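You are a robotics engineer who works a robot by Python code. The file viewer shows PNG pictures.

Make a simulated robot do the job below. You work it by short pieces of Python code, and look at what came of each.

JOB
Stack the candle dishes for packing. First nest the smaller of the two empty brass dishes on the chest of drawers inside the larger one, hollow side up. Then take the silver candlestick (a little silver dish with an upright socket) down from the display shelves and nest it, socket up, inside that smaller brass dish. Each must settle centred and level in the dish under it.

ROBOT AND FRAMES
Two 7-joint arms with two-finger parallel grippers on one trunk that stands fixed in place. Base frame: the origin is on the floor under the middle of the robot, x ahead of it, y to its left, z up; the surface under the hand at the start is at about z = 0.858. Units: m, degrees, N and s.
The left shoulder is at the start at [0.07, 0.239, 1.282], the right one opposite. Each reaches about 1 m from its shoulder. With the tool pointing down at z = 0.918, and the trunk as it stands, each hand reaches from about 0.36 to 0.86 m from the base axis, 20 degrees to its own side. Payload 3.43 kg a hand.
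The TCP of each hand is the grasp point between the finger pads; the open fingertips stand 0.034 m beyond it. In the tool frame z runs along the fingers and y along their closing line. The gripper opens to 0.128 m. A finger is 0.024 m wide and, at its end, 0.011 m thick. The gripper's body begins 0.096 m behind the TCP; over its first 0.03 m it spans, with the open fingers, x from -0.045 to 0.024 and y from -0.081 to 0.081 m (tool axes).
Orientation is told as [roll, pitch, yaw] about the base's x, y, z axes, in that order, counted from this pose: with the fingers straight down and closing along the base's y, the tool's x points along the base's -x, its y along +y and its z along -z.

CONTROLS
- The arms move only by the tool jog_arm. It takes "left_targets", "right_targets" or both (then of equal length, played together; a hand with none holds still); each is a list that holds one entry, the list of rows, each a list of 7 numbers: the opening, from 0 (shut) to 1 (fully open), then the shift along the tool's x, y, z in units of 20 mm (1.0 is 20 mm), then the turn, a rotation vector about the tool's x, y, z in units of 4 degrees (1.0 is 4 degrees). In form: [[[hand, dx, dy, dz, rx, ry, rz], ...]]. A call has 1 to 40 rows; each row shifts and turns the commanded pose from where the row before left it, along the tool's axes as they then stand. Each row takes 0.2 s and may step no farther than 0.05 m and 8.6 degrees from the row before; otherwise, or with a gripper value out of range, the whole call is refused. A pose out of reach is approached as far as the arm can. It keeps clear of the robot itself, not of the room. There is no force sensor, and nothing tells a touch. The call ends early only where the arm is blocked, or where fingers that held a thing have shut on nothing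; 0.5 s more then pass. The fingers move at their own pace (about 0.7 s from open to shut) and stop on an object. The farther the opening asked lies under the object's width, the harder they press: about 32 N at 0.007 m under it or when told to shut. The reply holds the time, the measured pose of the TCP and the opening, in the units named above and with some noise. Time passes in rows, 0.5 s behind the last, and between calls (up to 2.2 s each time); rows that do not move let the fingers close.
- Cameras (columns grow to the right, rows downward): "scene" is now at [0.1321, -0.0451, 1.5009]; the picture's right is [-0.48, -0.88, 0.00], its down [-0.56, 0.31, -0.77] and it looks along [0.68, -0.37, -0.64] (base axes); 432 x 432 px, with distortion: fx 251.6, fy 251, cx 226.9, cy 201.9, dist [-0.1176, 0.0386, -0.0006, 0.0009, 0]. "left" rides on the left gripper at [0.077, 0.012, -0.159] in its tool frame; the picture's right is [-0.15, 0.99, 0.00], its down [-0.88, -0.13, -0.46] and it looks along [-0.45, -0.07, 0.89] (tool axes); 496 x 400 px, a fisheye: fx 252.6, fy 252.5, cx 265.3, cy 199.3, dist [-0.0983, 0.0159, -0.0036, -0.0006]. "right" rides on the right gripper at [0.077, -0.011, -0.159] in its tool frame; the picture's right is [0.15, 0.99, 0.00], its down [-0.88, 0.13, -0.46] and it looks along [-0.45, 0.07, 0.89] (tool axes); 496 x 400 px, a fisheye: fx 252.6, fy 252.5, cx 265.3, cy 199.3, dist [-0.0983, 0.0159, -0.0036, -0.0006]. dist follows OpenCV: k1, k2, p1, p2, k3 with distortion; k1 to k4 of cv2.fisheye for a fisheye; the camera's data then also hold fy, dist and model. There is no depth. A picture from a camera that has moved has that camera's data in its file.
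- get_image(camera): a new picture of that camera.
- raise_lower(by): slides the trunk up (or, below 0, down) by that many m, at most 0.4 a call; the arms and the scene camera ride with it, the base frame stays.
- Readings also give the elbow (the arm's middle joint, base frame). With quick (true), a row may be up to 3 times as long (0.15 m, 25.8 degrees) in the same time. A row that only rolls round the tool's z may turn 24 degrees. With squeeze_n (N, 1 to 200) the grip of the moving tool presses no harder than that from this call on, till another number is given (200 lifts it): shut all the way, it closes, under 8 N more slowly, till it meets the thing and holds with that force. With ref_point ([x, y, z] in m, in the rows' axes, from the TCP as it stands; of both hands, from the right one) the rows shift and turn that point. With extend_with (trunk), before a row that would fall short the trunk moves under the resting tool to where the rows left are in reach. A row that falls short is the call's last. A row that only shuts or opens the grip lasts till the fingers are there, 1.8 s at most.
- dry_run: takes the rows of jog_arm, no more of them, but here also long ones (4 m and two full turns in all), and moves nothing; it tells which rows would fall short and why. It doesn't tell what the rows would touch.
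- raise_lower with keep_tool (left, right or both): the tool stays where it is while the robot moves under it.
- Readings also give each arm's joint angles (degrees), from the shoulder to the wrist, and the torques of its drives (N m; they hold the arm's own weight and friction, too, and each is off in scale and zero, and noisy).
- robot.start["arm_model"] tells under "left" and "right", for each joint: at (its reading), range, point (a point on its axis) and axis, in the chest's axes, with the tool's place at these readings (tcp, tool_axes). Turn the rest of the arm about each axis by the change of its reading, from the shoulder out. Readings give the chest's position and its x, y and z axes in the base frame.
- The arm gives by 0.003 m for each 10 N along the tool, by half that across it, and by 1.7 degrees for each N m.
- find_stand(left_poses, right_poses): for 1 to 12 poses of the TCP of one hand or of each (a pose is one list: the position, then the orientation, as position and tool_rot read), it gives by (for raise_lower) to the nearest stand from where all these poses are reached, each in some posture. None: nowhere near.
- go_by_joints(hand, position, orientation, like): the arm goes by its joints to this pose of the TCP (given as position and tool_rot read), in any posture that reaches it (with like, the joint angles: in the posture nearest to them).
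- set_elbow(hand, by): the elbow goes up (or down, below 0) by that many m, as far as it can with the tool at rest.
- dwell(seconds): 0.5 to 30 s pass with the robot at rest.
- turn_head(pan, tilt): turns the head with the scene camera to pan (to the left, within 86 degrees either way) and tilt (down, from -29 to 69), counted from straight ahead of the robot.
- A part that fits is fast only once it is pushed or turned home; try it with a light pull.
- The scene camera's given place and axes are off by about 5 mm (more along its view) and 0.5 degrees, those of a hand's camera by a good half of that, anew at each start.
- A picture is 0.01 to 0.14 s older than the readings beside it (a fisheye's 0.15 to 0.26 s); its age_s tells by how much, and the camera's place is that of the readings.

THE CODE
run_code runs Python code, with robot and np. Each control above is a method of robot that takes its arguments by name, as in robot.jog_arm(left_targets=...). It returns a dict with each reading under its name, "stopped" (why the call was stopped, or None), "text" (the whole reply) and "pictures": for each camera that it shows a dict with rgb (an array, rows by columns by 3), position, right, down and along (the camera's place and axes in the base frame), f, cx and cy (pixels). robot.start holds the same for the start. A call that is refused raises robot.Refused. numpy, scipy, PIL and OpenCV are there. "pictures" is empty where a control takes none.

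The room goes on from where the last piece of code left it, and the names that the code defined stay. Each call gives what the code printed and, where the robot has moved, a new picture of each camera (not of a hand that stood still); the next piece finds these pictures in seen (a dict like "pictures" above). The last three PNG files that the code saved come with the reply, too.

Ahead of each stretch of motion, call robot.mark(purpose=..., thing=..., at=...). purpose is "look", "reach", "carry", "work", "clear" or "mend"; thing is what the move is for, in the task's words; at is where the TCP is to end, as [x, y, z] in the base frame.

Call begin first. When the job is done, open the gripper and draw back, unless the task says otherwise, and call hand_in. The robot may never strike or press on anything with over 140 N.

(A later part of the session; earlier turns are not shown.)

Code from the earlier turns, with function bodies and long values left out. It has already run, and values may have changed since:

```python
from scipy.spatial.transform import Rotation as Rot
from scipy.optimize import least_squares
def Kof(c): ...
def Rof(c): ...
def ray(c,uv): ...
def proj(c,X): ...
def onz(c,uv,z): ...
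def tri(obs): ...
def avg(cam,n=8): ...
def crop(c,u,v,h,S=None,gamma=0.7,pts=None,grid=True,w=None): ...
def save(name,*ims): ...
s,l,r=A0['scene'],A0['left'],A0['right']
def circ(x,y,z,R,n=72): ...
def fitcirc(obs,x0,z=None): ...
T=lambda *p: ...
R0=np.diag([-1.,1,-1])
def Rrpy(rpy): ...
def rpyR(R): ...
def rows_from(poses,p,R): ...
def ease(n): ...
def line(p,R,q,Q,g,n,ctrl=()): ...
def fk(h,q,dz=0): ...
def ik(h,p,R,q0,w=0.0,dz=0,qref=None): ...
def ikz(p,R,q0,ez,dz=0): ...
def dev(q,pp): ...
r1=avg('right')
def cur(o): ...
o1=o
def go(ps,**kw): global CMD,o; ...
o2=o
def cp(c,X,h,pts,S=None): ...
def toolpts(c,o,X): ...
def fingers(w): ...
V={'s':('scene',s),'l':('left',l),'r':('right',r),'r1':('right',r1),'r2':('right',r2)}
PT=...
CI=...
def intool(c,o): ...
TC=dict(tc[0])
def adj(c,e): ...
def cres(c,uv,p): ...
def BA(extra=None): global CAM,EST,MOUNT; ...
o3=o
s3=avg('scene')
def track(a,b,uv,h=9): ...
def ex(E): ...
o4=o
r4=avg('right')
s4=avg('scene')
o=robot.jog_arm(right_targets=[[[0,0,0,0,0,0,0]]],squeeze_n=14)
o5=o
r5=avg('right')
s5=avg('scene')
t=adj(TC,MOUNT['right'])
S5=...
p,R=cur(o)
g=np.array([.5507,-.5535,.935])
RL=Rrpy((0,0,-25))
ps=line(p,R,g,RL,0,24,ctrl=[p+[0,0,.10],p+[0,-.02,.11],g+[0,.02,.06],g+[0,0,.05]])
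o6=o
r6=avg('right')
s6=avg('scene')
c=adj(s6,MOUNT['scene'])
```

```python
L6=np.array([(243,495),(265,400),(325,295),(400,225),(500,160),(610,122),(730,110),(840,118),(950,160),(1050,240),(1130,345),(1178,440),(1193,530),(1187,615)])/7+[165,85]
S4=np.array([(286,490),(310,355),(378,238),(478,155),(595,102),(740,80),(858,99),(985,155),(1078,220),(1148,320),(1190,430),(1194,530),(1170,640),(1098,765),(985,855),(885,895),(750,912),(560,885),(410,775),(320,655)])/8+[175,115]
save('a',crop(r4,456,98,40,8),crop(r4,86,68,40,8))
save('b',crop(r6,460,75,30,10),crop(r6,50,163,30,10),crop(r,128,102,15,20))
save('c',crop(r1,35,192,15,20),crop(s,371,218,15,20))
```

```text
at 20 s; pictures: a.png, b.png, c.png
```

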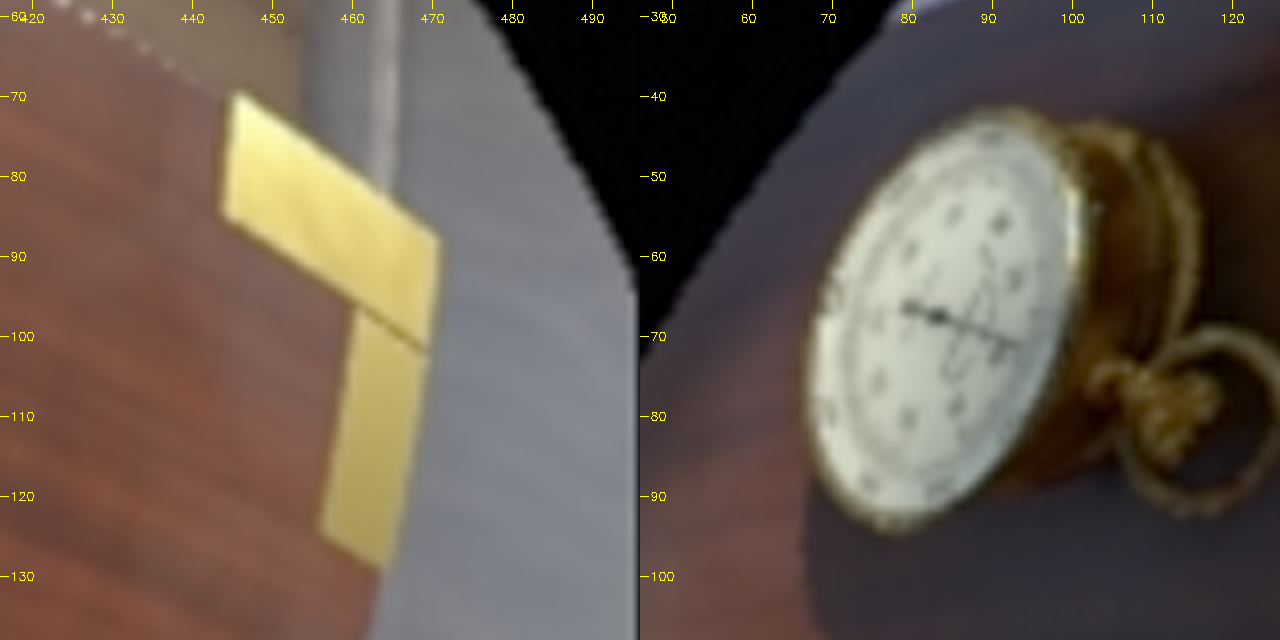

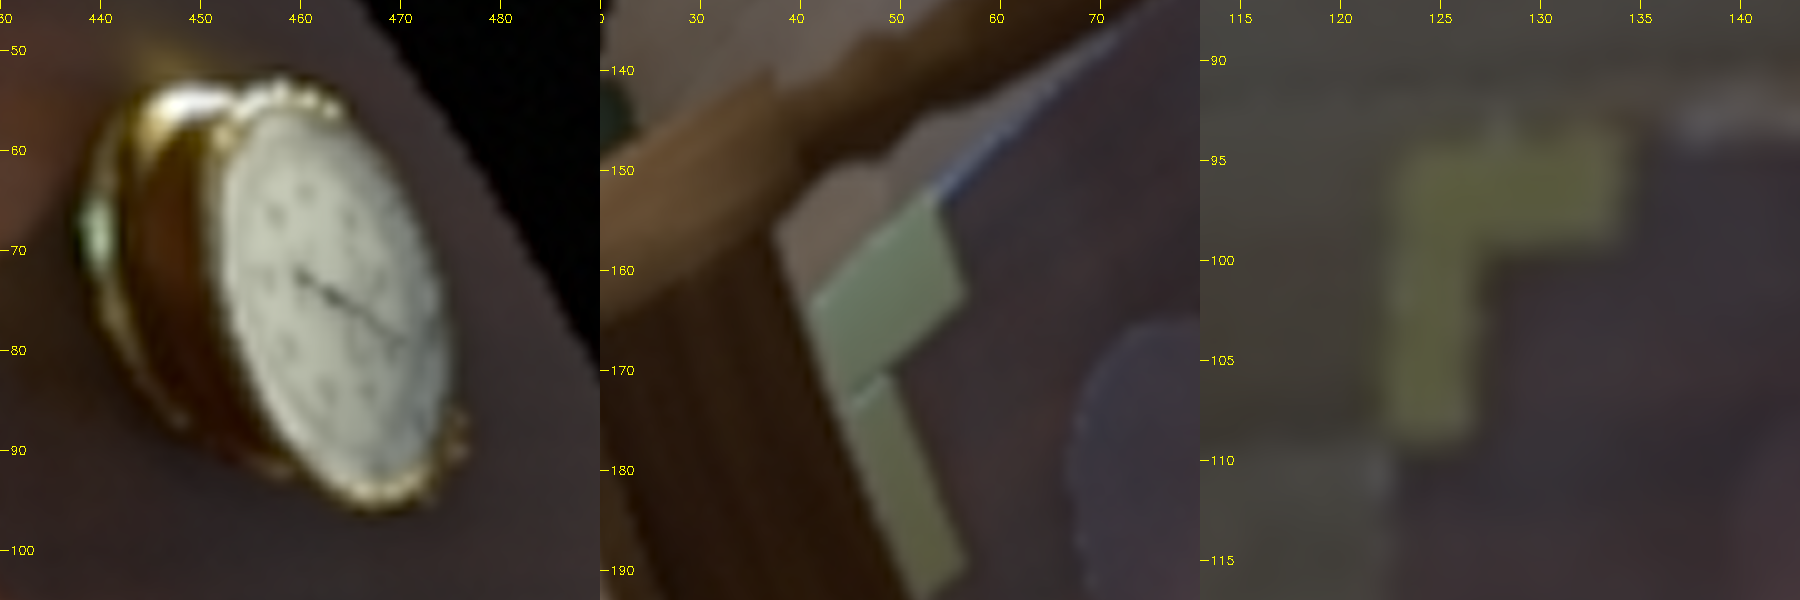

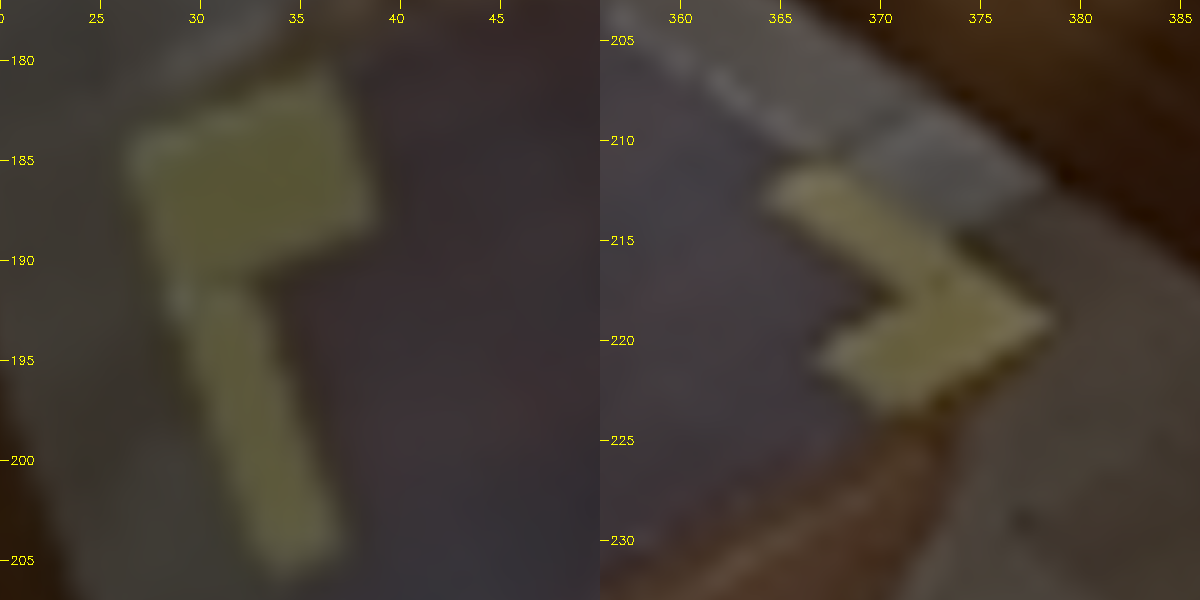

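```python
V['r4']=('right',r4);V['r6']=('right',r6)
PT['A']['r4']=(460.2,96.2);PT['B']['r4']=(443.4,84.6);PT['C']['r4']=(455.8,124.5);PT['D']['r4']=(464.5,129.8)
PT['W']['r4']=(83.2,67.6);PT['W']['r6']=(463.3,74.4)
PT['A2']=dict(r6=(49,170.1),r=(127.1,99.6),r1=(32.8,190.8),s=(371.1,217.9))
PT['B2']=dict(r6=(56.9,162.6),r=(134.2,99.2),r1=(39.2,188.4),s=(366.3,221.0))
PT['C2']=dict(r6=(57,189.6),r=(126.6,109.1),r1=(37.3,204.6),s=(363.9,212.9))
CI['S2'][1]['r4']=S4;CI['L'][1]['r6']=L6;PT['Sc2']['r4']=(267.9,177)
def ex2(E): return np.r_[ex(E),(E['S'][3]-.0468)/.0004,[(E[k][2]-E['A'][2])/.0003 for k in['B','C','D','A2','B2','C2']]]
BA(ex2)
for v in['r4','r6']: print(CAM[v]['position']-adj(V[v][1],MOUNT['right'])['position'])
t=adj(TC,MOUNT['right'])
for z in(.022,.024,.027): print(fitcirc([(t,S5)],[.001,.001,z,.046],z=z))
print(intool(r6,o6)['position'],intool(r5,o5)['position'],intool(r4,o4)['position'],TC['position'])
```

```text
rms 0.6904296344432658 {'scene': array([ 0.0001,  0.0004, -0.0034, -0.0036,  0.008 ,  0.0009]), 'left': array([ 0.0012, -0.0002, -0.0001, -0.0033,  0.006 , -0.0031]), 'right': array([-0.0002, -0.0019, -0.0017, -0.0015,  0.0027, -0.0035])}
A [0.4507 0.0713 0.8547] [0.0006 0.0007 0.001 ]
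B [0.4498 0.0403 0.8547] [0.0006 0.0006 0.001 ]
C [0.4857 0.071  0.8548] [0.0006 0.0007 0.0011]
D [0.4863 0.0898 0.8548] [0.0006 0.0008 0.0011]
W [ 0.4858 -0.301   0.8838] [0.0005 0.0006 0.0009]
Sc [ 0.6073 -0.0585  0.8616] [0.0007 0.0006 0.0013]
FR [ 0.4337 -0.8987  0.8499] [0.0019 0.0044 0.0049]
BL [0.9038 0.0874 0.8515] [0.004  0.0016 0.0052]
midFL [0.7333 0.0479 1.2094] [0.002  0.001  0.0019]
midFR [ 0.7298 -0.8427  1.2114] [0.0026 0.0035 0.0025]
topFL [0.7316 0.0476 1.4504] [0.0023 0.0011 0.0017]
Sc2 [ 0.5822 -0.1218  0.8616] [0.0006 0.0004 0.0013]
A2 [ 0.4504 -0.8728  0.8548] [0.001  0.0017 0.0011]
B2 [ 0.4496 -0.8415  0.8548] [0.001  0.0015 0.0011]
C2 [ 0.4857 -0.873   0.8548] [0.0011 0.0017 0.0011]
S [ 0.6072 -0.0582  0.8708  0.0471] [0.0006 0.0005 0.001  0.0002]
L [ 0.5517 -0.5521  0.8764  0.0651] [0.0007 0.0005 0.0014 0.0003]
S2 [ 0.5821 -0.1218  0.8708  0.0471] [0.0005 0.0004 0.001  0.0002]
[0.0004 0.0002 0.0013]
[-0.0004 -0.0003 -0.0004]
(array([ 0.0017, -0.0003,  0.022 ,  0.0463]), np.float64(0.34))
(array([ 0.0008, -0.0001,  0.024 ,  0.0468]), np.float64(0.34))
(array([-0.0004,  0.    ,  0.027 ,  0.0476]), np.float64(0.34))
[ 0.0761 -0.0108 -0.1595] [ 0.0771 -0.0108 -0.1598] [ 0.0783 -0.0121 -0.1598] [ 0.0773 -0.011  -0.1588]
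at 20 s; pictures: none, as the robot has not moved
```

```python
def H(p,R):
    M=np.eye(4);M[:3,:3]=R;M[:3,3]=p;return M
cm=H((.42,-.39,1.10),Rrpy((12,0,-12)))
for a,tg,b in[(o1,H([.603,-.064,.975],R0),o2),(o2,H([.608,-.0585,.905],R0),o3),(o3,H([.5824,-.1223,.8985],R0),o4),(o5,H([.5507,-.5535,.935],RL),o6)]:
    cm=cm@np.linalg.inv(H(*cur(a)))@tg
    print(cur(b)[0]-cm[:3,3],cur(b)[0]-tg[:3,3],rpyR(cm[:3,:3]),b['right_tool_rot'])
p,R=cur(o);g=np.array([.5520,-.5522,.9105])
robot.mark(purpose='carry',thing='smaller brass dish',at=g.tolist())
go(line(p,R,g,RL,0,6,ctrl=[g+[0,0,.018]]))
o7=o;r7=avg('right');s7=avg('scene')
c=adj(r7,MOUNT['right'])
save('a',crop(c,265,175,80,7,w=100,pts=[proj(c,circ(*EST['L'])),S5]))
c=adj(s7,MOUNT['scene'])
save('b',crop(c,293,222,32,pts=[proj(c,circ(*EST['L'])),toolpts(c,o,fingers(o['right_opening']))]))
```

```text
[-0.      0.0007  0.001 ] [-0.0009  0.0004 -0.0002] [-0.2164 -0.0562  0.0003] [-0.2, 0.4, -0.1]
[0.0003 0.0009 0.0002] [ 0.0009  0.0002 -0.0007] [-0.0172 -0.4562  0.1004] [0.0, -0.3, -0.1]
[ 0.0006 -0.0002 -0.001 ] [ 0.0005 -0.0012 -0.0013] [-0.0175 -0.1562  0.2003] [0.0, -0.2, -0.1]
[-0.0013 -0.0003 -0.001 ] [-0.0019  0.0003  0.0018] [ -0.1303  -0.2339 -24.9997] [-0.2, -0.5, -24.9]
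None {'right_position': [0.5542, -0.5515, 0.912], 'right_tool_rot': [0.3, 0.1, -25.3], 'right_opening': 0.0912, 'right_joint angles': [61.8, 70.5, -72.5, 91.0, -99.2, 80.7, -134.9], 'right_joint torques': [12.98, 13.34, 9.08, 1.88, -0.1, 0.15, -0.13], 'right_elbow': [0.2257, -0.6324, 1.2122], "right joints allow a turn about the tool's z of": [310.0, -30.0]} err [0.0022 0.0007 0.0015]
at 22 s; pictures: scene, right, a.png, b.png
```

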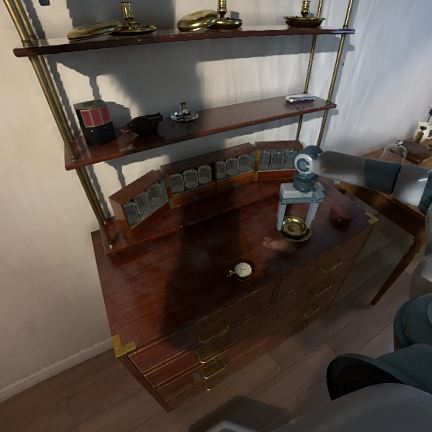

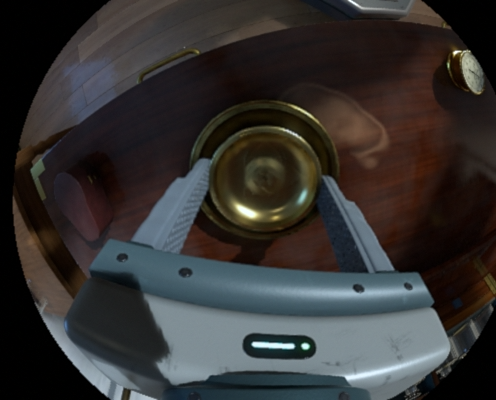

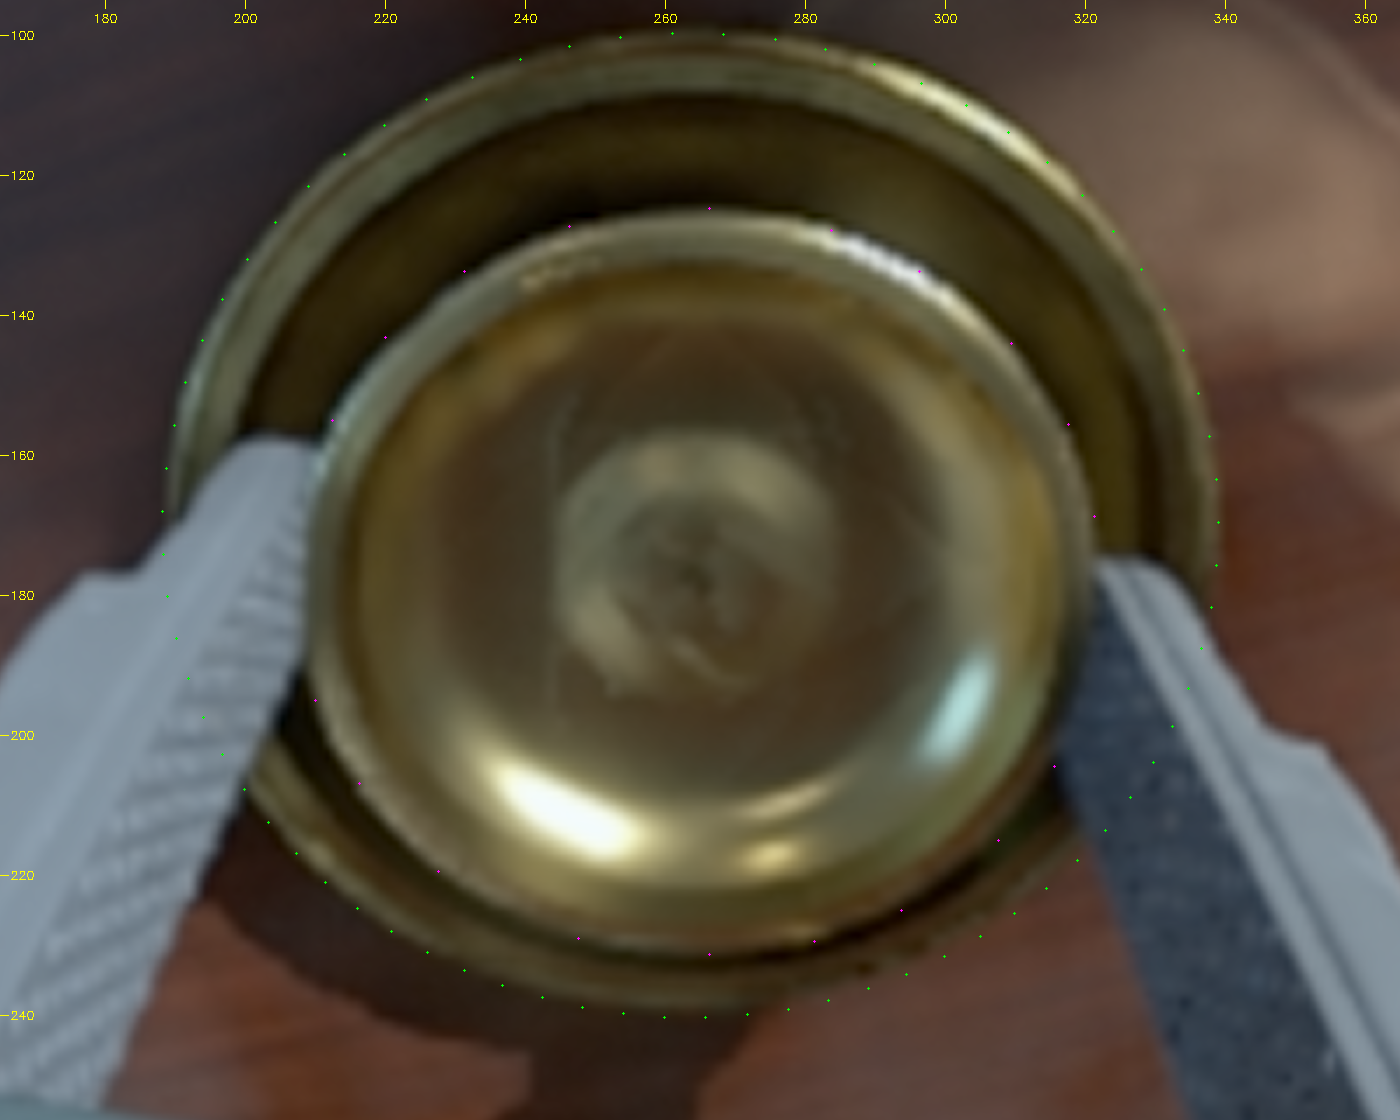

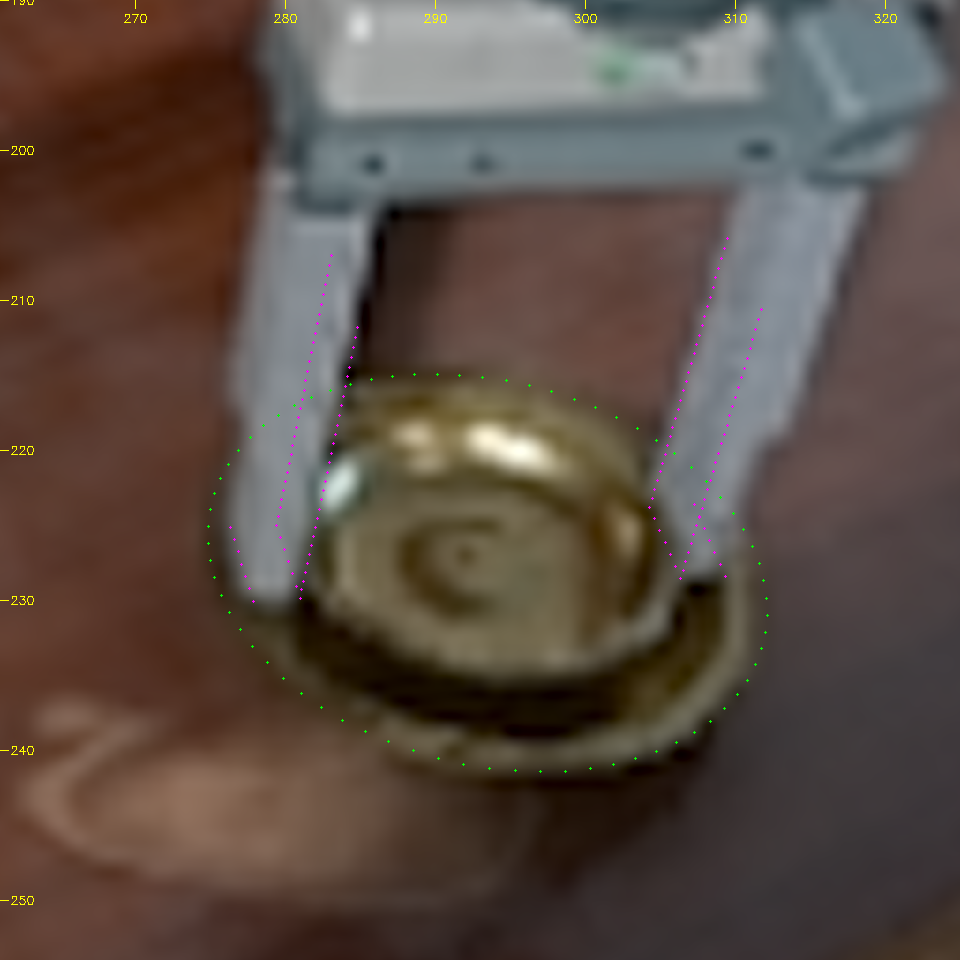

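```python
L7=np.array([(166,500),(183,385),(245,262),(345,155),(470,78),(570,44),(690,30),(830,45),(940,85),(1050,158),(1140,265),(1200,390),(1221,500),(1218,590),(1075,855),(980,928),(870,984),(760,1009),(660,1010),(540,990),(430,947),(325,878),(250,793)])/7+[165,95]
S7=np.array([(325,430),(385,342),(465,277),(570,230),(705,210),(835,228),(940,280),(1010,345),(1065,430),(1093,520),(1050,755),(990,840),(900,900),(810,941),(700,953),(580,935),(440,873),(355,785),(308,690)])/7+[165,95]
for z in(.033,.036,.039): print('L',fitcirc([(t,L7)],[.001,.001,z,.065],z=z))
for z in(.022,.024,.026): print('S',fitcirc([(t,S7)],[.001,.001,z,.046],z=z))
cm=cm@np.linalg.inv(H(*cur(o6)))@H(g,RL);print(cm[:3,3],rpyR(cm[:3,:3]))
```

```text
L (array([ 0.0024, -0.0011,  0.033 ,  0.064 ]), np.float64(0.31))
L (array([ 0.0012, -0.001 ,  0.036 ,  0.065 ]), np.float64(0.31))
L (array([-0.    , -0.0008,  0.039 ,  0.066 ]), np.float64(0.31))
S (array([ 0.0018, -0.0006,  0.022 ,  0.0461]), np.float64(0.3))
S (array([ 0.0009, -0.0004,  0.024 ,  0.0466]), np.float64(0.3))
S (array([ 0.0001, -0.0003,  0.026 ,  0.0471]), np.float64(0.3))
[ 0.5532 -0.5519  0.9115] [  0.0692   0.2662 -25.0991]
at 22 s; pictures: none, as the robot has not moved
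```

```python
def go(ps,**kw):
    global o,cm
    o=robot.jog_arm(right_targets=[rows_from(ps,cm[:3,3],cm[:3,:3])],**kw)
    cm=H(ps[-1][0],ps[-1][1])
    print(o['stopped'],{k:o[k] for k in o if k.startswith('right')}, 'err',(np.array(o['right_position'])-cm[:3,3]).round(4))
    return o
p,R=cm[:3,3].copy(),cm[:3,:3].copy();g=p+R@[.001,-.0006,.003]
robot.mark(purpose='carry',thing='smaller brass dish',at=g.tolist())
go(line(p,R,g,R,0,2)+[(g,R,0),(g,R,.765),(g,R,.765)])
o8=o;r8=avg('right');s8=avg('scene')
save('a',crop(r8,265,175,80,7,w=100,pts=[L7,S7]))
c=adj(s8,MOUNT['scene'])
save('b',crop(c,293,222,32,pts=[proj(c,circ(*EST['L']))]))
```

```text
None {'right_position': [0.5535, -0.551, 0.9121], 'right_tool_rot': [0.5, 0.3, -25.4], 'right_opening': 0.0986, 'right_joint angles': [61.5, 70.6, -72.4, 90.9, -98.9, 80.4, -135.2], 'right_joint torques': [11.31, 12.87, 7.46, 0.32, -0.7, 0.59, -0.14], 'right_elbow': [0.2259, -0.6362, 1.2086], "right joints allow a turn about the tool's z of": [310.0, -30.0]} err [0.0015 0.001  0.0036]
at 23 s; pictures: scene, right, a.png, b.png
```

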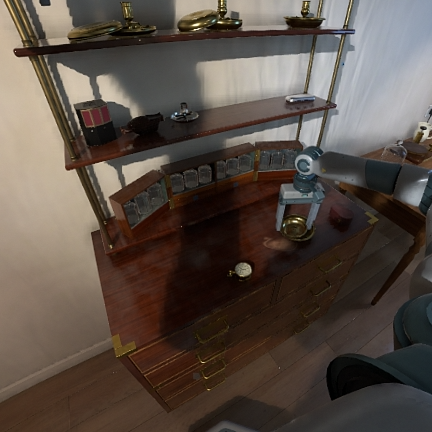

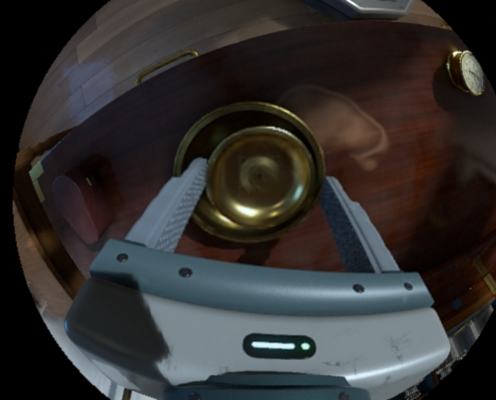

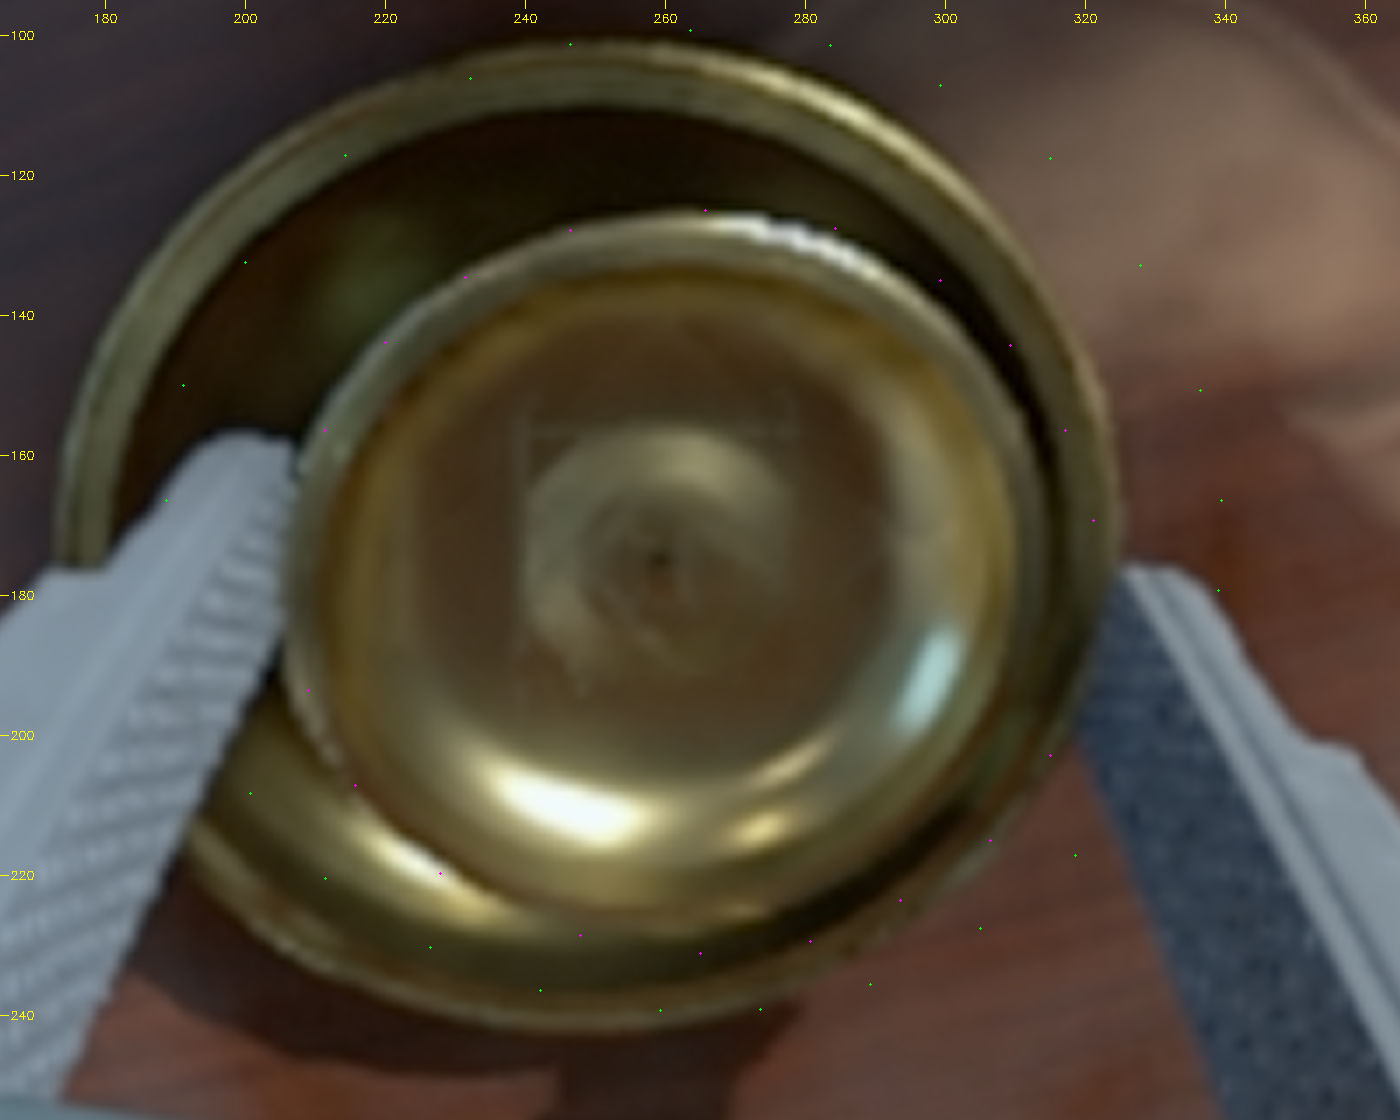

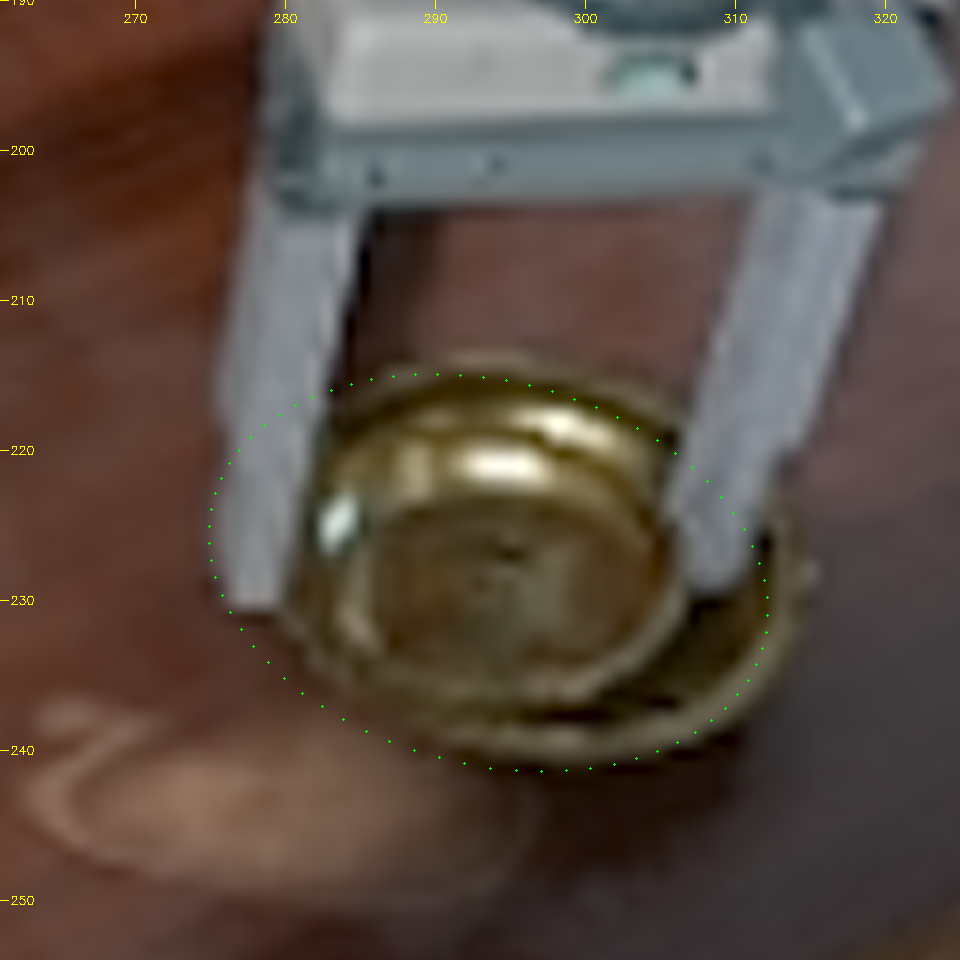

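```python
L8=np.array([(53,540),(75,410),(130,285),(220,180),(330,100),(460,52),(600,37),(730,54),(850,98),(960,175),(1050,285),(1105,400),(1125,520),(1085,710),(1030,810),(940,905),(830,980),(700,1025),(580,1036),(460,1025),(340,985),(240,920),(185,870)])/7+[165,95]
S8=np.array([(298,465),(345,375),(420,297),(520,238),(630,212),(750,215),(850,248),(940,310),(1010,395),(1045,500),(1045,620),(1020,720),(950,820),(860,890),(760,925),(650,935),(520,915),(410,845),(325,765),(283,660)])/7+[165,95]
def circ3(p,Rr,n=360):
    return circ(0,0,0,Rr,n)@Rot.from_rotvec([p[3],p[4],0]).as_matrix().T+p[:3]
def fit3(obs,x0,Rr):
    def f(x):
        o=[]
        for c,uv in obs:
            C=proj(c,circ3(x/1000,Rr));i=np.linalg.norm(uv[:,None]-C[None],axis=2).argmin(1)
            Tn=C[(i+1)%360]-C[i-1];Tn/=np.linalg.norm(Tn,axis=1)[:,None];e=uv-C[i];o.append(e[:,0]*Tn[:,1]-e[:,1]*Tn[:,0])
        return np.concatenate(o)
    q=least_squares(f,np.r_[x0,0,0]*1000);return q.x[:3]/1000,np.degrees(q.x[3:]/1000).round(1),np.sqrt(np.mean(q.fun**2)).round(2)
for nm,uv,Rr in[('L7',L7,.065),('S7',S7,.0468),('L8',L8,.065),('S8',S8,.0468)]: print(nm,fit3([(t,uv)],[0,0,.03],Rr))
def jac(q):
    a,B,_=fk('right',q);J=[]
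    for i in range(7):
        d=np.array(q,float);d[i]+=.01;a2,B2,_=fk('right',d);J.append(np.r_[a2-a,Rot.from_matrix(B2@B.T).as_rotvec()]/np.radians(.01))
    return np.array(J)
dt=np.array(o8['right_joint torques'])-np.array(o7['right_joint torques'])
W=np.array([1,1,1.5,2,8,8,8]);w=-np.linalg.lstsq(jac(o8['right_joint angles'])*W[:,None],dt*W,rcond=None)[0];print(R.T@w[:3],R.T@w[3:])
```

```text
L7 (array([ 0.0012, -0.0007,  0.0357]), array([1.2, 0.4]), np.float64(0.24))
S7 (array([ 0.0006, -0.0002,  0.0247]), array([ 0.9, -0. ]), np.float64(0.28))
L8 (array([-0.0011, -0.0128,  0.032 ]), array([ 4.7, -1.5]), np.float64(0.19))
S8 (array([-0.0017, -0.0032,  0.0328]), array([ 3.6, -2.8]), np.float64(0.39))
[ 5.5344  0.2018 -4.5114] [-0.6845 -1.1897  0.0186]
at 23 s; pictures: none, as the robot has not moved
```

```python
p,R=cm[:3,3].copy(),cm[:3,:3].copy();g=p+[0,0,.02]
robot.mark(purpose='clear',thing='smaller brass dish',at=g.tolist())
go(line(p,R,g,R,.765,7))
o9=o;r9=avg('right');s9=avg('scene')
save('a',crop(r9,265,175,80,7,w=100))
c=adj(s9,MOUNT['scene'])
save('b',crop(c,293,222,32))
```

```text
None {'right_position': [0.5513, -0.5505, 0.9296], 'right_tool_rot': [0.1, 0.4, -25.2], 'right_opening': 0.0978, 'right_joint angles': [63.0, 71.0, -71.8, 92.0, -98.7, 83.0, -134.6], 'right_joint torques': [13.5, 11.68, 9.37, 1.34, -0.16, 0.0, -0.14], 'right_elbow': [0.225, -0.6317, 1.2134], "right joints allow a turn about the tool's z of": [310.0, -30.0]} err [-0.0007  0.0015  0.0011]
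at 25 s; pictures: scene, right, a.png, b.png
```

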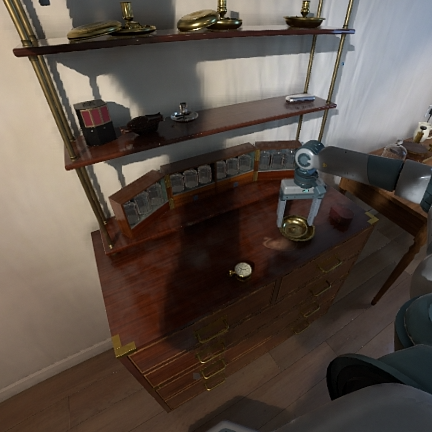

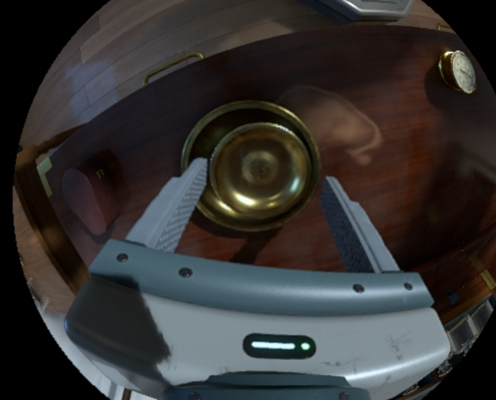

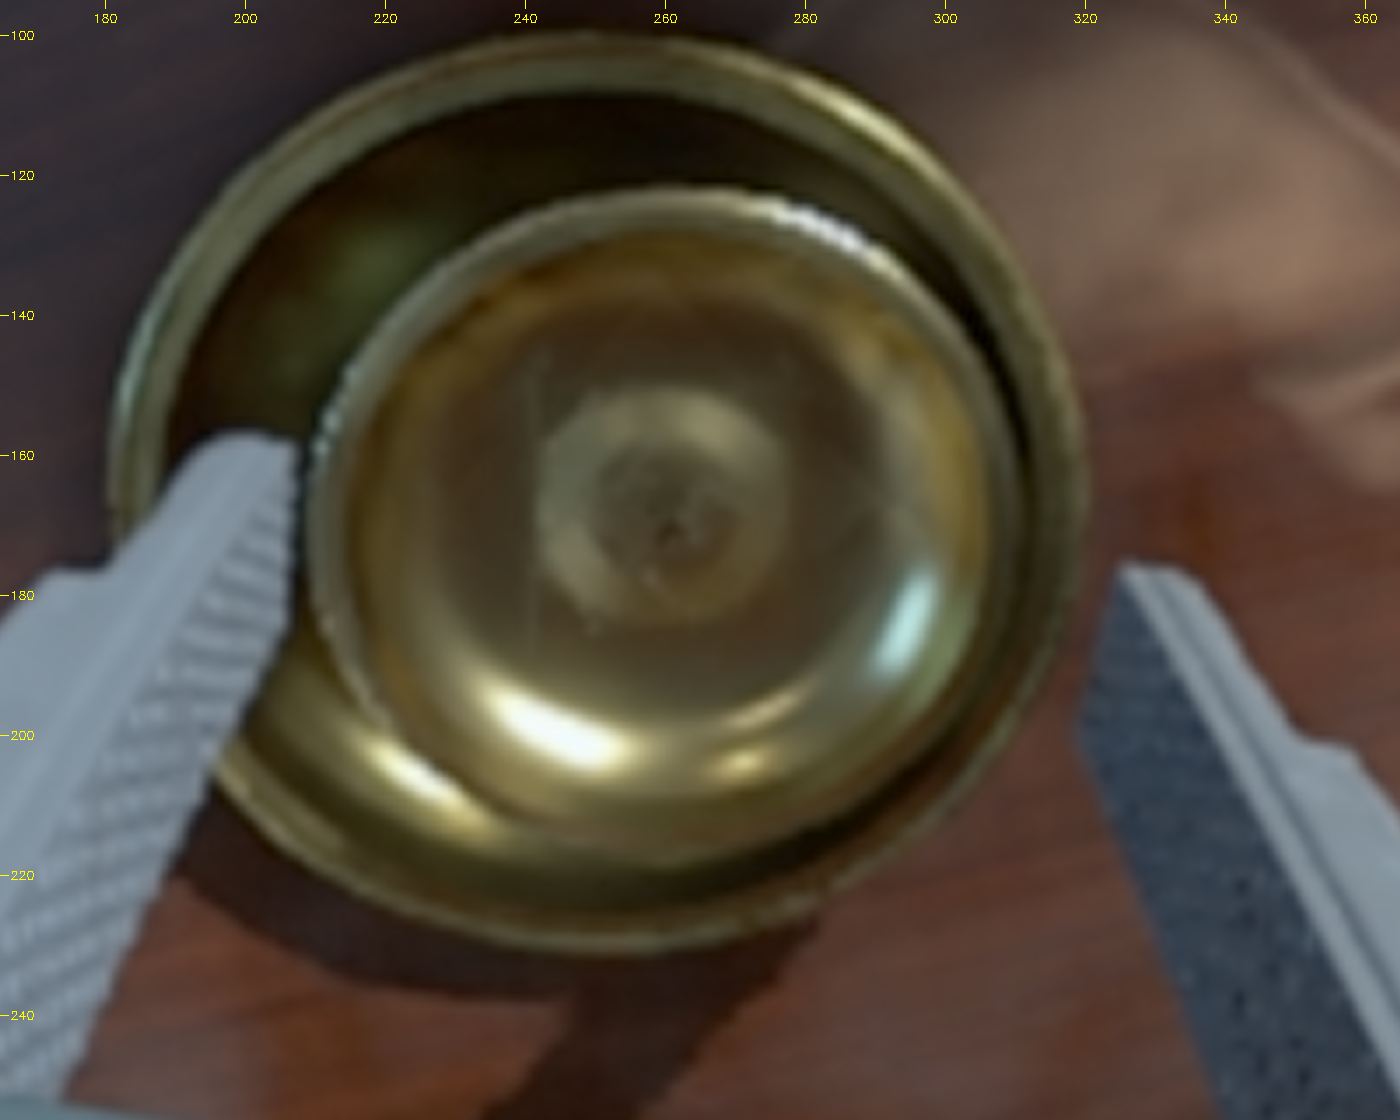

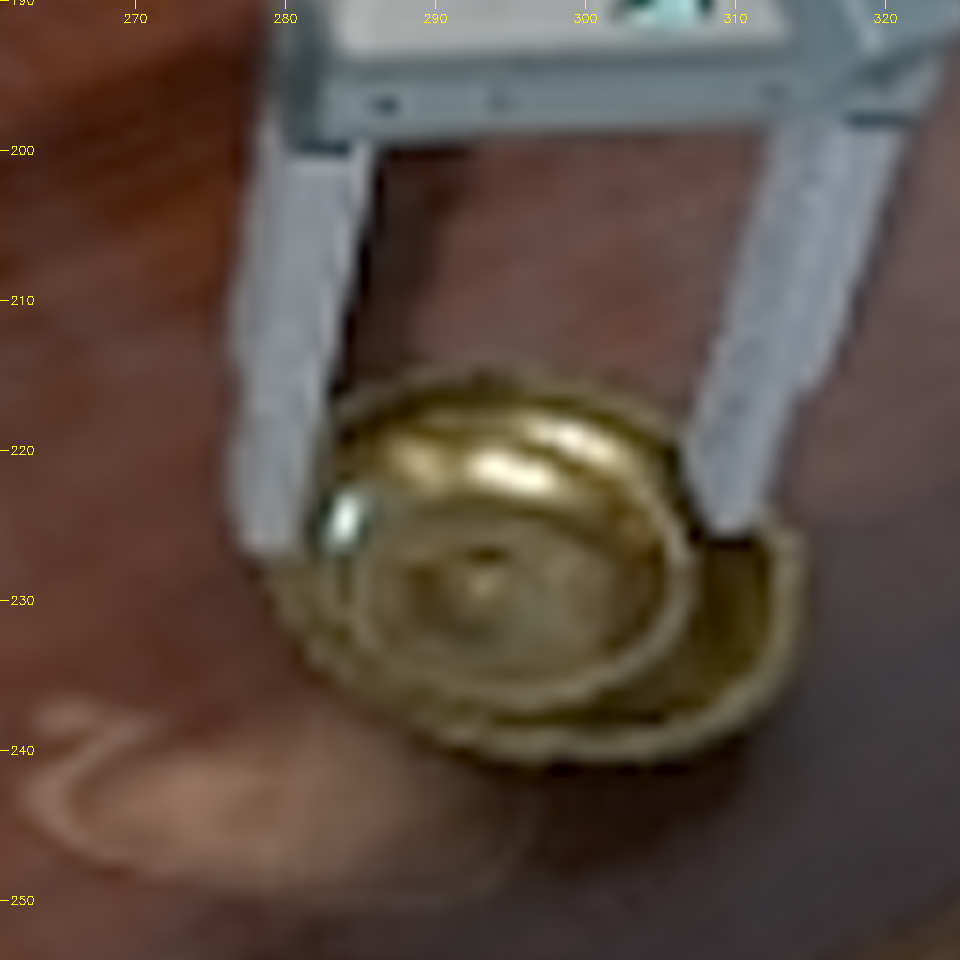

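```python
L9=np.array([(105,490),(122,370),(175,255),(255,160),(360,85),(480,41),(600,28),(720,43),(835,87),(940,165),(1020,265),(1072,375),(1090,490),(1075,610),(1025,730),(945,825),(835,900),(720,943),(600,957),(480,944),(360,903),(270,840),(220,790)])/7+[165,95]
S9=np.array([(304,500),(325,405),(380,315),(465,240),(570,196),(680,184),(790,203),(890,255),(965,335),(1012,430),(1024,530),(1005,640),(945,735),(860,810),(760,855),(650,868),(550,850),(450,795),(370,720),(320,615)])/7+[165,95]
c=adj(r9,MOUNT['right'])
for nm,uv,Rr in[('L9',L9,.065),('S9',S9,.0468)]: print(nm,fit3([(t,uv)],[0,0,.05],Rr),fit3([(c,uv)],[.55,-.56,.876],Rr))
for nm,uv,Rr in[('L9',L9,.065),('S9',S9,.0468)]:
    for z in (.05,.053): print(nm,fitcirc([(t,uv)],[.001,.001,z,Rr],z=z))
```

```text
L9 (array([-0.0019, -0.0137,  0.052 ]), array([ 1.1, -1.4]), np.float64(0.19)) (array([ 0.5477, -0.564 ,  0.8776]), array([-1.3, -0.5]), np.float64(0.19))
S9 (array([-0.0018, -0.0041,  0.0515]), array([ 0.5, -3.2]), np.float64(0.23)) (array([ 0.5518, -0.5553,  0.8781]), array([-1.6, -2.4]), np.float64(0.23))
L9 (array([-0.0015, -0.0141,  0.05  ,  0.0647]), np.float64(0.32))
L9 (array([-0.0027, -0.0141,  0.053 ,  0.0656]), np.float64(0.32))
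S9 (array([-0.0018, -0.0042,  0.05  ,  0.0469]), np.float64(0.41))
S9 (array([-0.003 , -0.0041,  0.053 ,  0.0476]), np.float64(0.41))
at 25 s; pictures: none, as the robot has not moved
```

```python
p,R=cm[:3,3].copy(),cm[:3,:3].copy()
Lc=p+R@[-.002,-.0139,0];Lc[2]=p[2]
ey=R[:,1]*[1,1,0]
a=Lc-.047*ey+[0,0,-.0215];b=Lc-.05175*ey+[0,0,-.0215]
ps=line(p,R,a,R,.048/.128,10,ctrl=[a+[0,0,.026],a+[0,0,.026],a+[0,0,.02]])
print(np.array([(x[0]-a)@R for x in ps]))
ps+=[(a,R,.048/.128)]+[(a+(b-a)*u,R,(.048+(.0285-.048)*u)/.128) for u in np.arange(1,7)/6]
robot.mark(purpose='mend',thing='smaller brass dish',at=b.tolist())
go(ps,squeeze_n=6)
o10=o;r10=avg('right');s10=avg('scene')
save('a',crop(r10,315,180,80,7,w=100))
save('b',crop(s10,298,222,32))
```

```text
[[ 0.002   0.0574 -0.0217]
 [ 0.0018  0.0511 -0.0222]
 [ 0.0015  0.0423 -0.0228]
 [ 0.0012  0.0318 -0.0235]
 [ 0.0008  0.0204 -0.0241]
 [ 0.0004  0.009  -0.024 ]
 [ 0.0001  0.0008 -0.0186]
 [ 0.      0.     -0.0099]
 [ 0.      0.     -0.0035]
 [ 0.      0.      0.    ]]
None {'right_position': [0.5256, -0.611, 0.9069], 'right_tool_rot': [0.1, 0.4, -25.1], 'right_opening': 0.0286, 'right_joint angles': [59.1, 75.2, -71.7, 87.6, -97.1, 78.1, -143.0], 'right_joint torques': [12.13, 14.96, 9.21, 0.87, -0.16, 0.09, -0.14], 'right_elbow': [0.1965, -0.646, 1.2185], "right joints allow a turn about the tool's z of": [310.0, -20.0]} err [-0.0004  0.0013 -0.0001]
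at 30 s; pictures: scene, right, a.png, b.png
```

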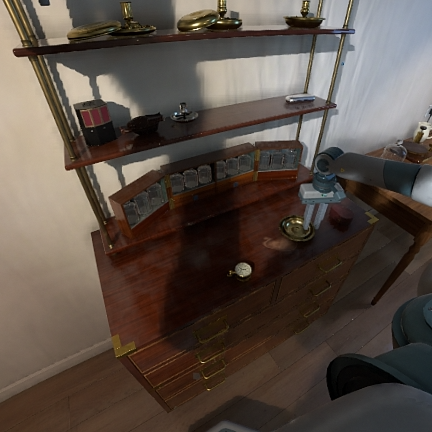

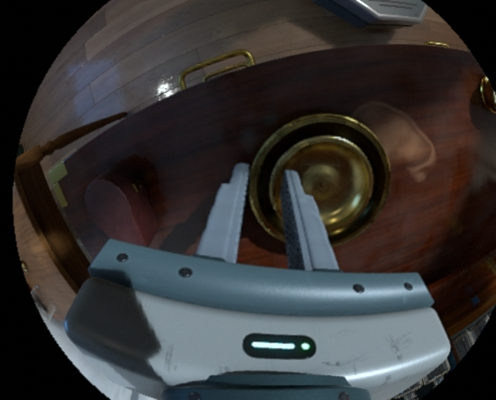

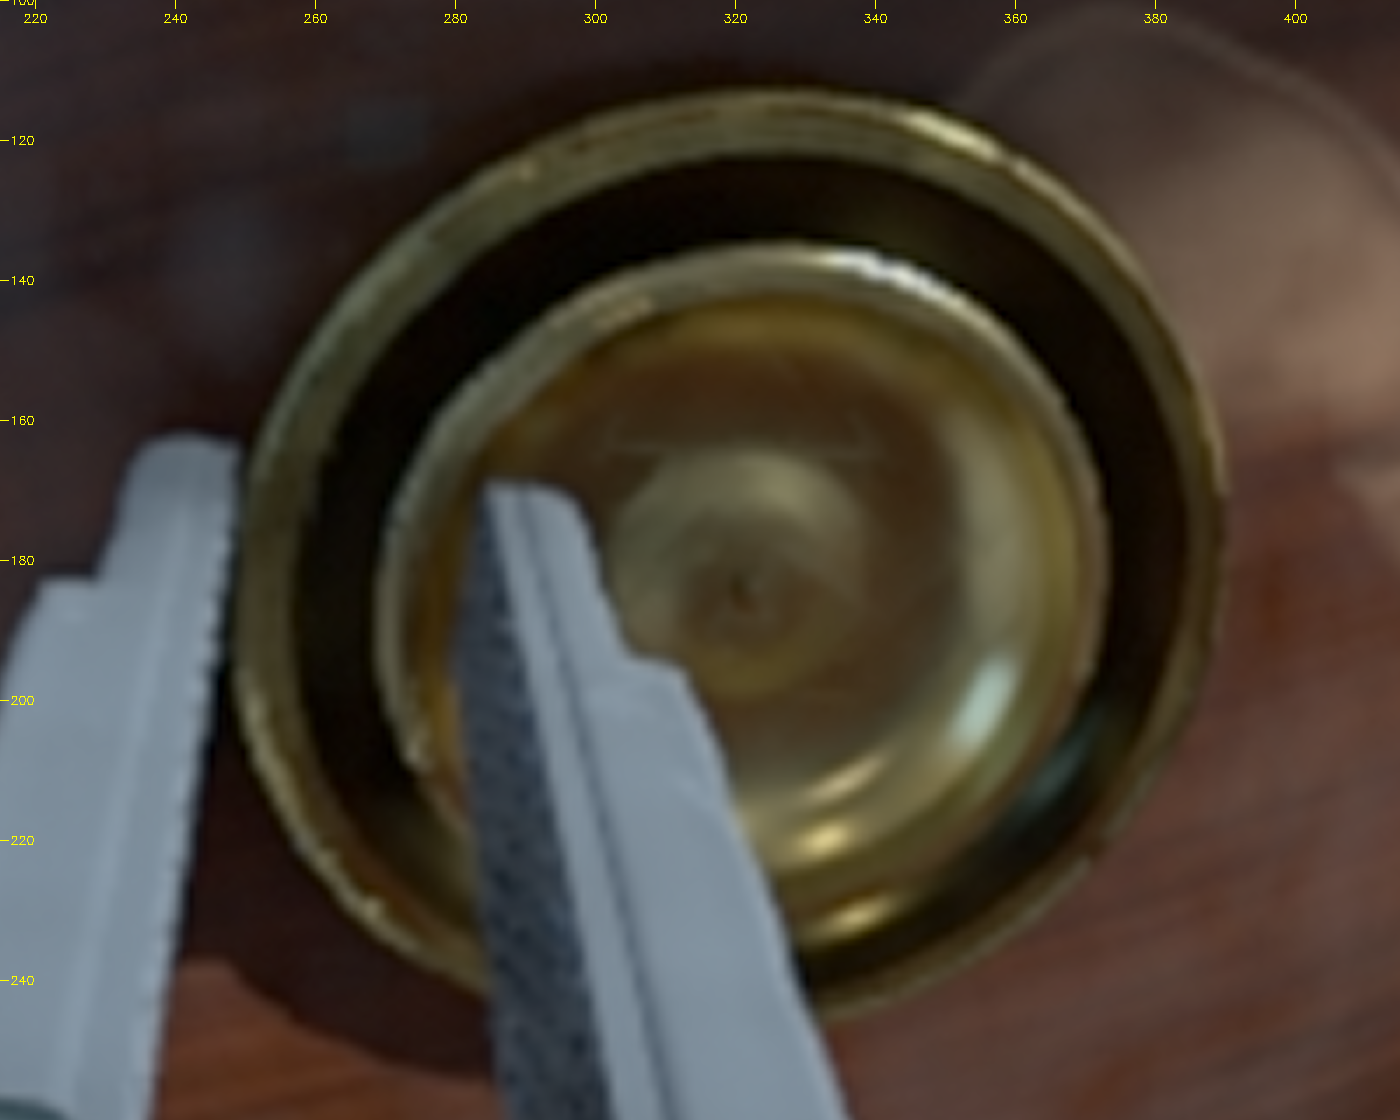

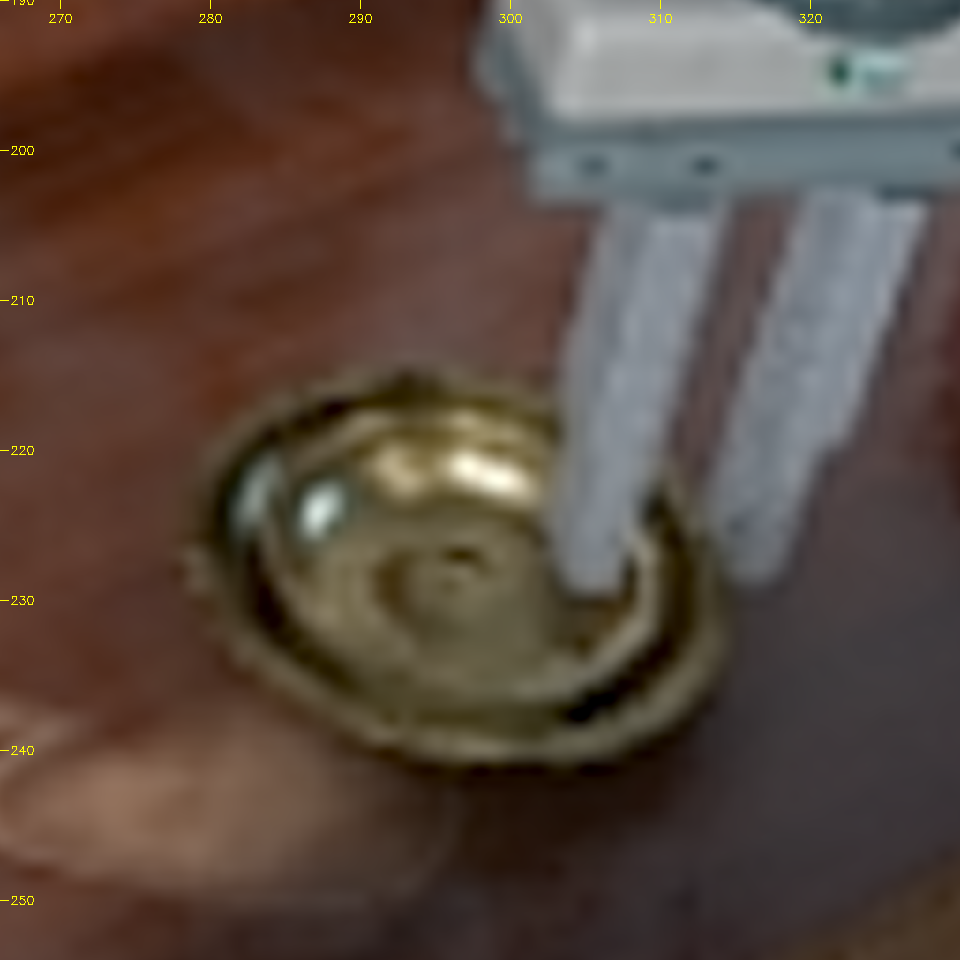

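```python
L10=np.array([(230,630),(250,480),(312,335),(410,225),(520,148),(650,100),(780,87),(900,100),(1020,153),(1120,240),(1190,350),(1227,480),(1220,620),(1175,755),(1090,875),(980,958),(860,1013),(460,990),(360,920),(280,820),(240,720)])/7+[211,100]
S10=np.array([(372,620),(388,510),(440,395),(520,320),(610,272),(750,241),(880,250),(980,305),(1060,395),(1103,500),(1110,590),(1085,700),(1020,795),(930,865),(830,905),(455,830),(405,760),(380,690)])/7+[211,100]
# crop origin is u0=215
L10+= [4,0];S10+=[4,0]
for du in(0,-4):
  for nm,uv,Rr in[('L',L10,.065),('S',S10,.0468)]: print(du,nm,fit3([(t,uv+[du,0])],[0,.05,.03],Rr),fit3([(adj(r10,MOUNT['right']),uv+[du,0])],[.55,-.56,.876],Rr))
c=adj(s10,MOUNT['scene'])
for z in(1.215,1.22,1.225): print(onz(CAM['s'],(183.8,115.8),z),onz(CAM['s'],(170,117.5),z),onz(CAM['s'],(197.7,114),z))
save('a',crop(s10,184,112,20,16),crop(s3,184,112,20,16))
save('b',crop(r10,315,180,80,7,w=100,pts=[L10,S10]))
```

```text
0 L (array([0.0009, 0.0514, 0.03  ]), array([ 1.2, -0.3]), np.float64(0.29)) (array([ 0.5456, -0.5642,  0.878 ]), array([-1.1,  0.6]), np.float64(0.29))
0 S (array([0.0016, 0.0495, 0.0293]), array([-1.2,  2.3]), np.float64(0.46)) (array([ 0.5442, -0.5656,  0.8787]), array([2.3, 1.9]), np.float64(0.46))
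-4 L (array([0.    , 0.0482, 0.0311]), array([ 2.1, -0.8]), np.float64(0.29)) (array([ 0.545 , -0.5675,  0.8769]), array([-2. ,  0.5]), np.float64(0.29))
-4 S (array([0.0007, 0.0463, 0.0304]), array([-0.4,  1.9]), np.float64(0.46)) (array([ 0.5437, -0.5689,  0.8776]), array([1.4, 1.9]), np.float64(0.46))
[ 0.8678 -0.3048  1.215 ] [ 0.8764 -0.2622  1.215 ] [ 0.8602 -0.3491  1.215 ]
[ 0.855  -0.3002  1.22  ] [ 0.8635 -0.2584  1.22  ] [ 0.8475 -0.3438  1.22  ]
[ 0.8422 -0.2957  1.225 ] [ 0.8505 -0.2546  1.225 ] [ 0.8348 -0.3385  1.225 ]
at 30 s; pictures: a.png, b.png
```

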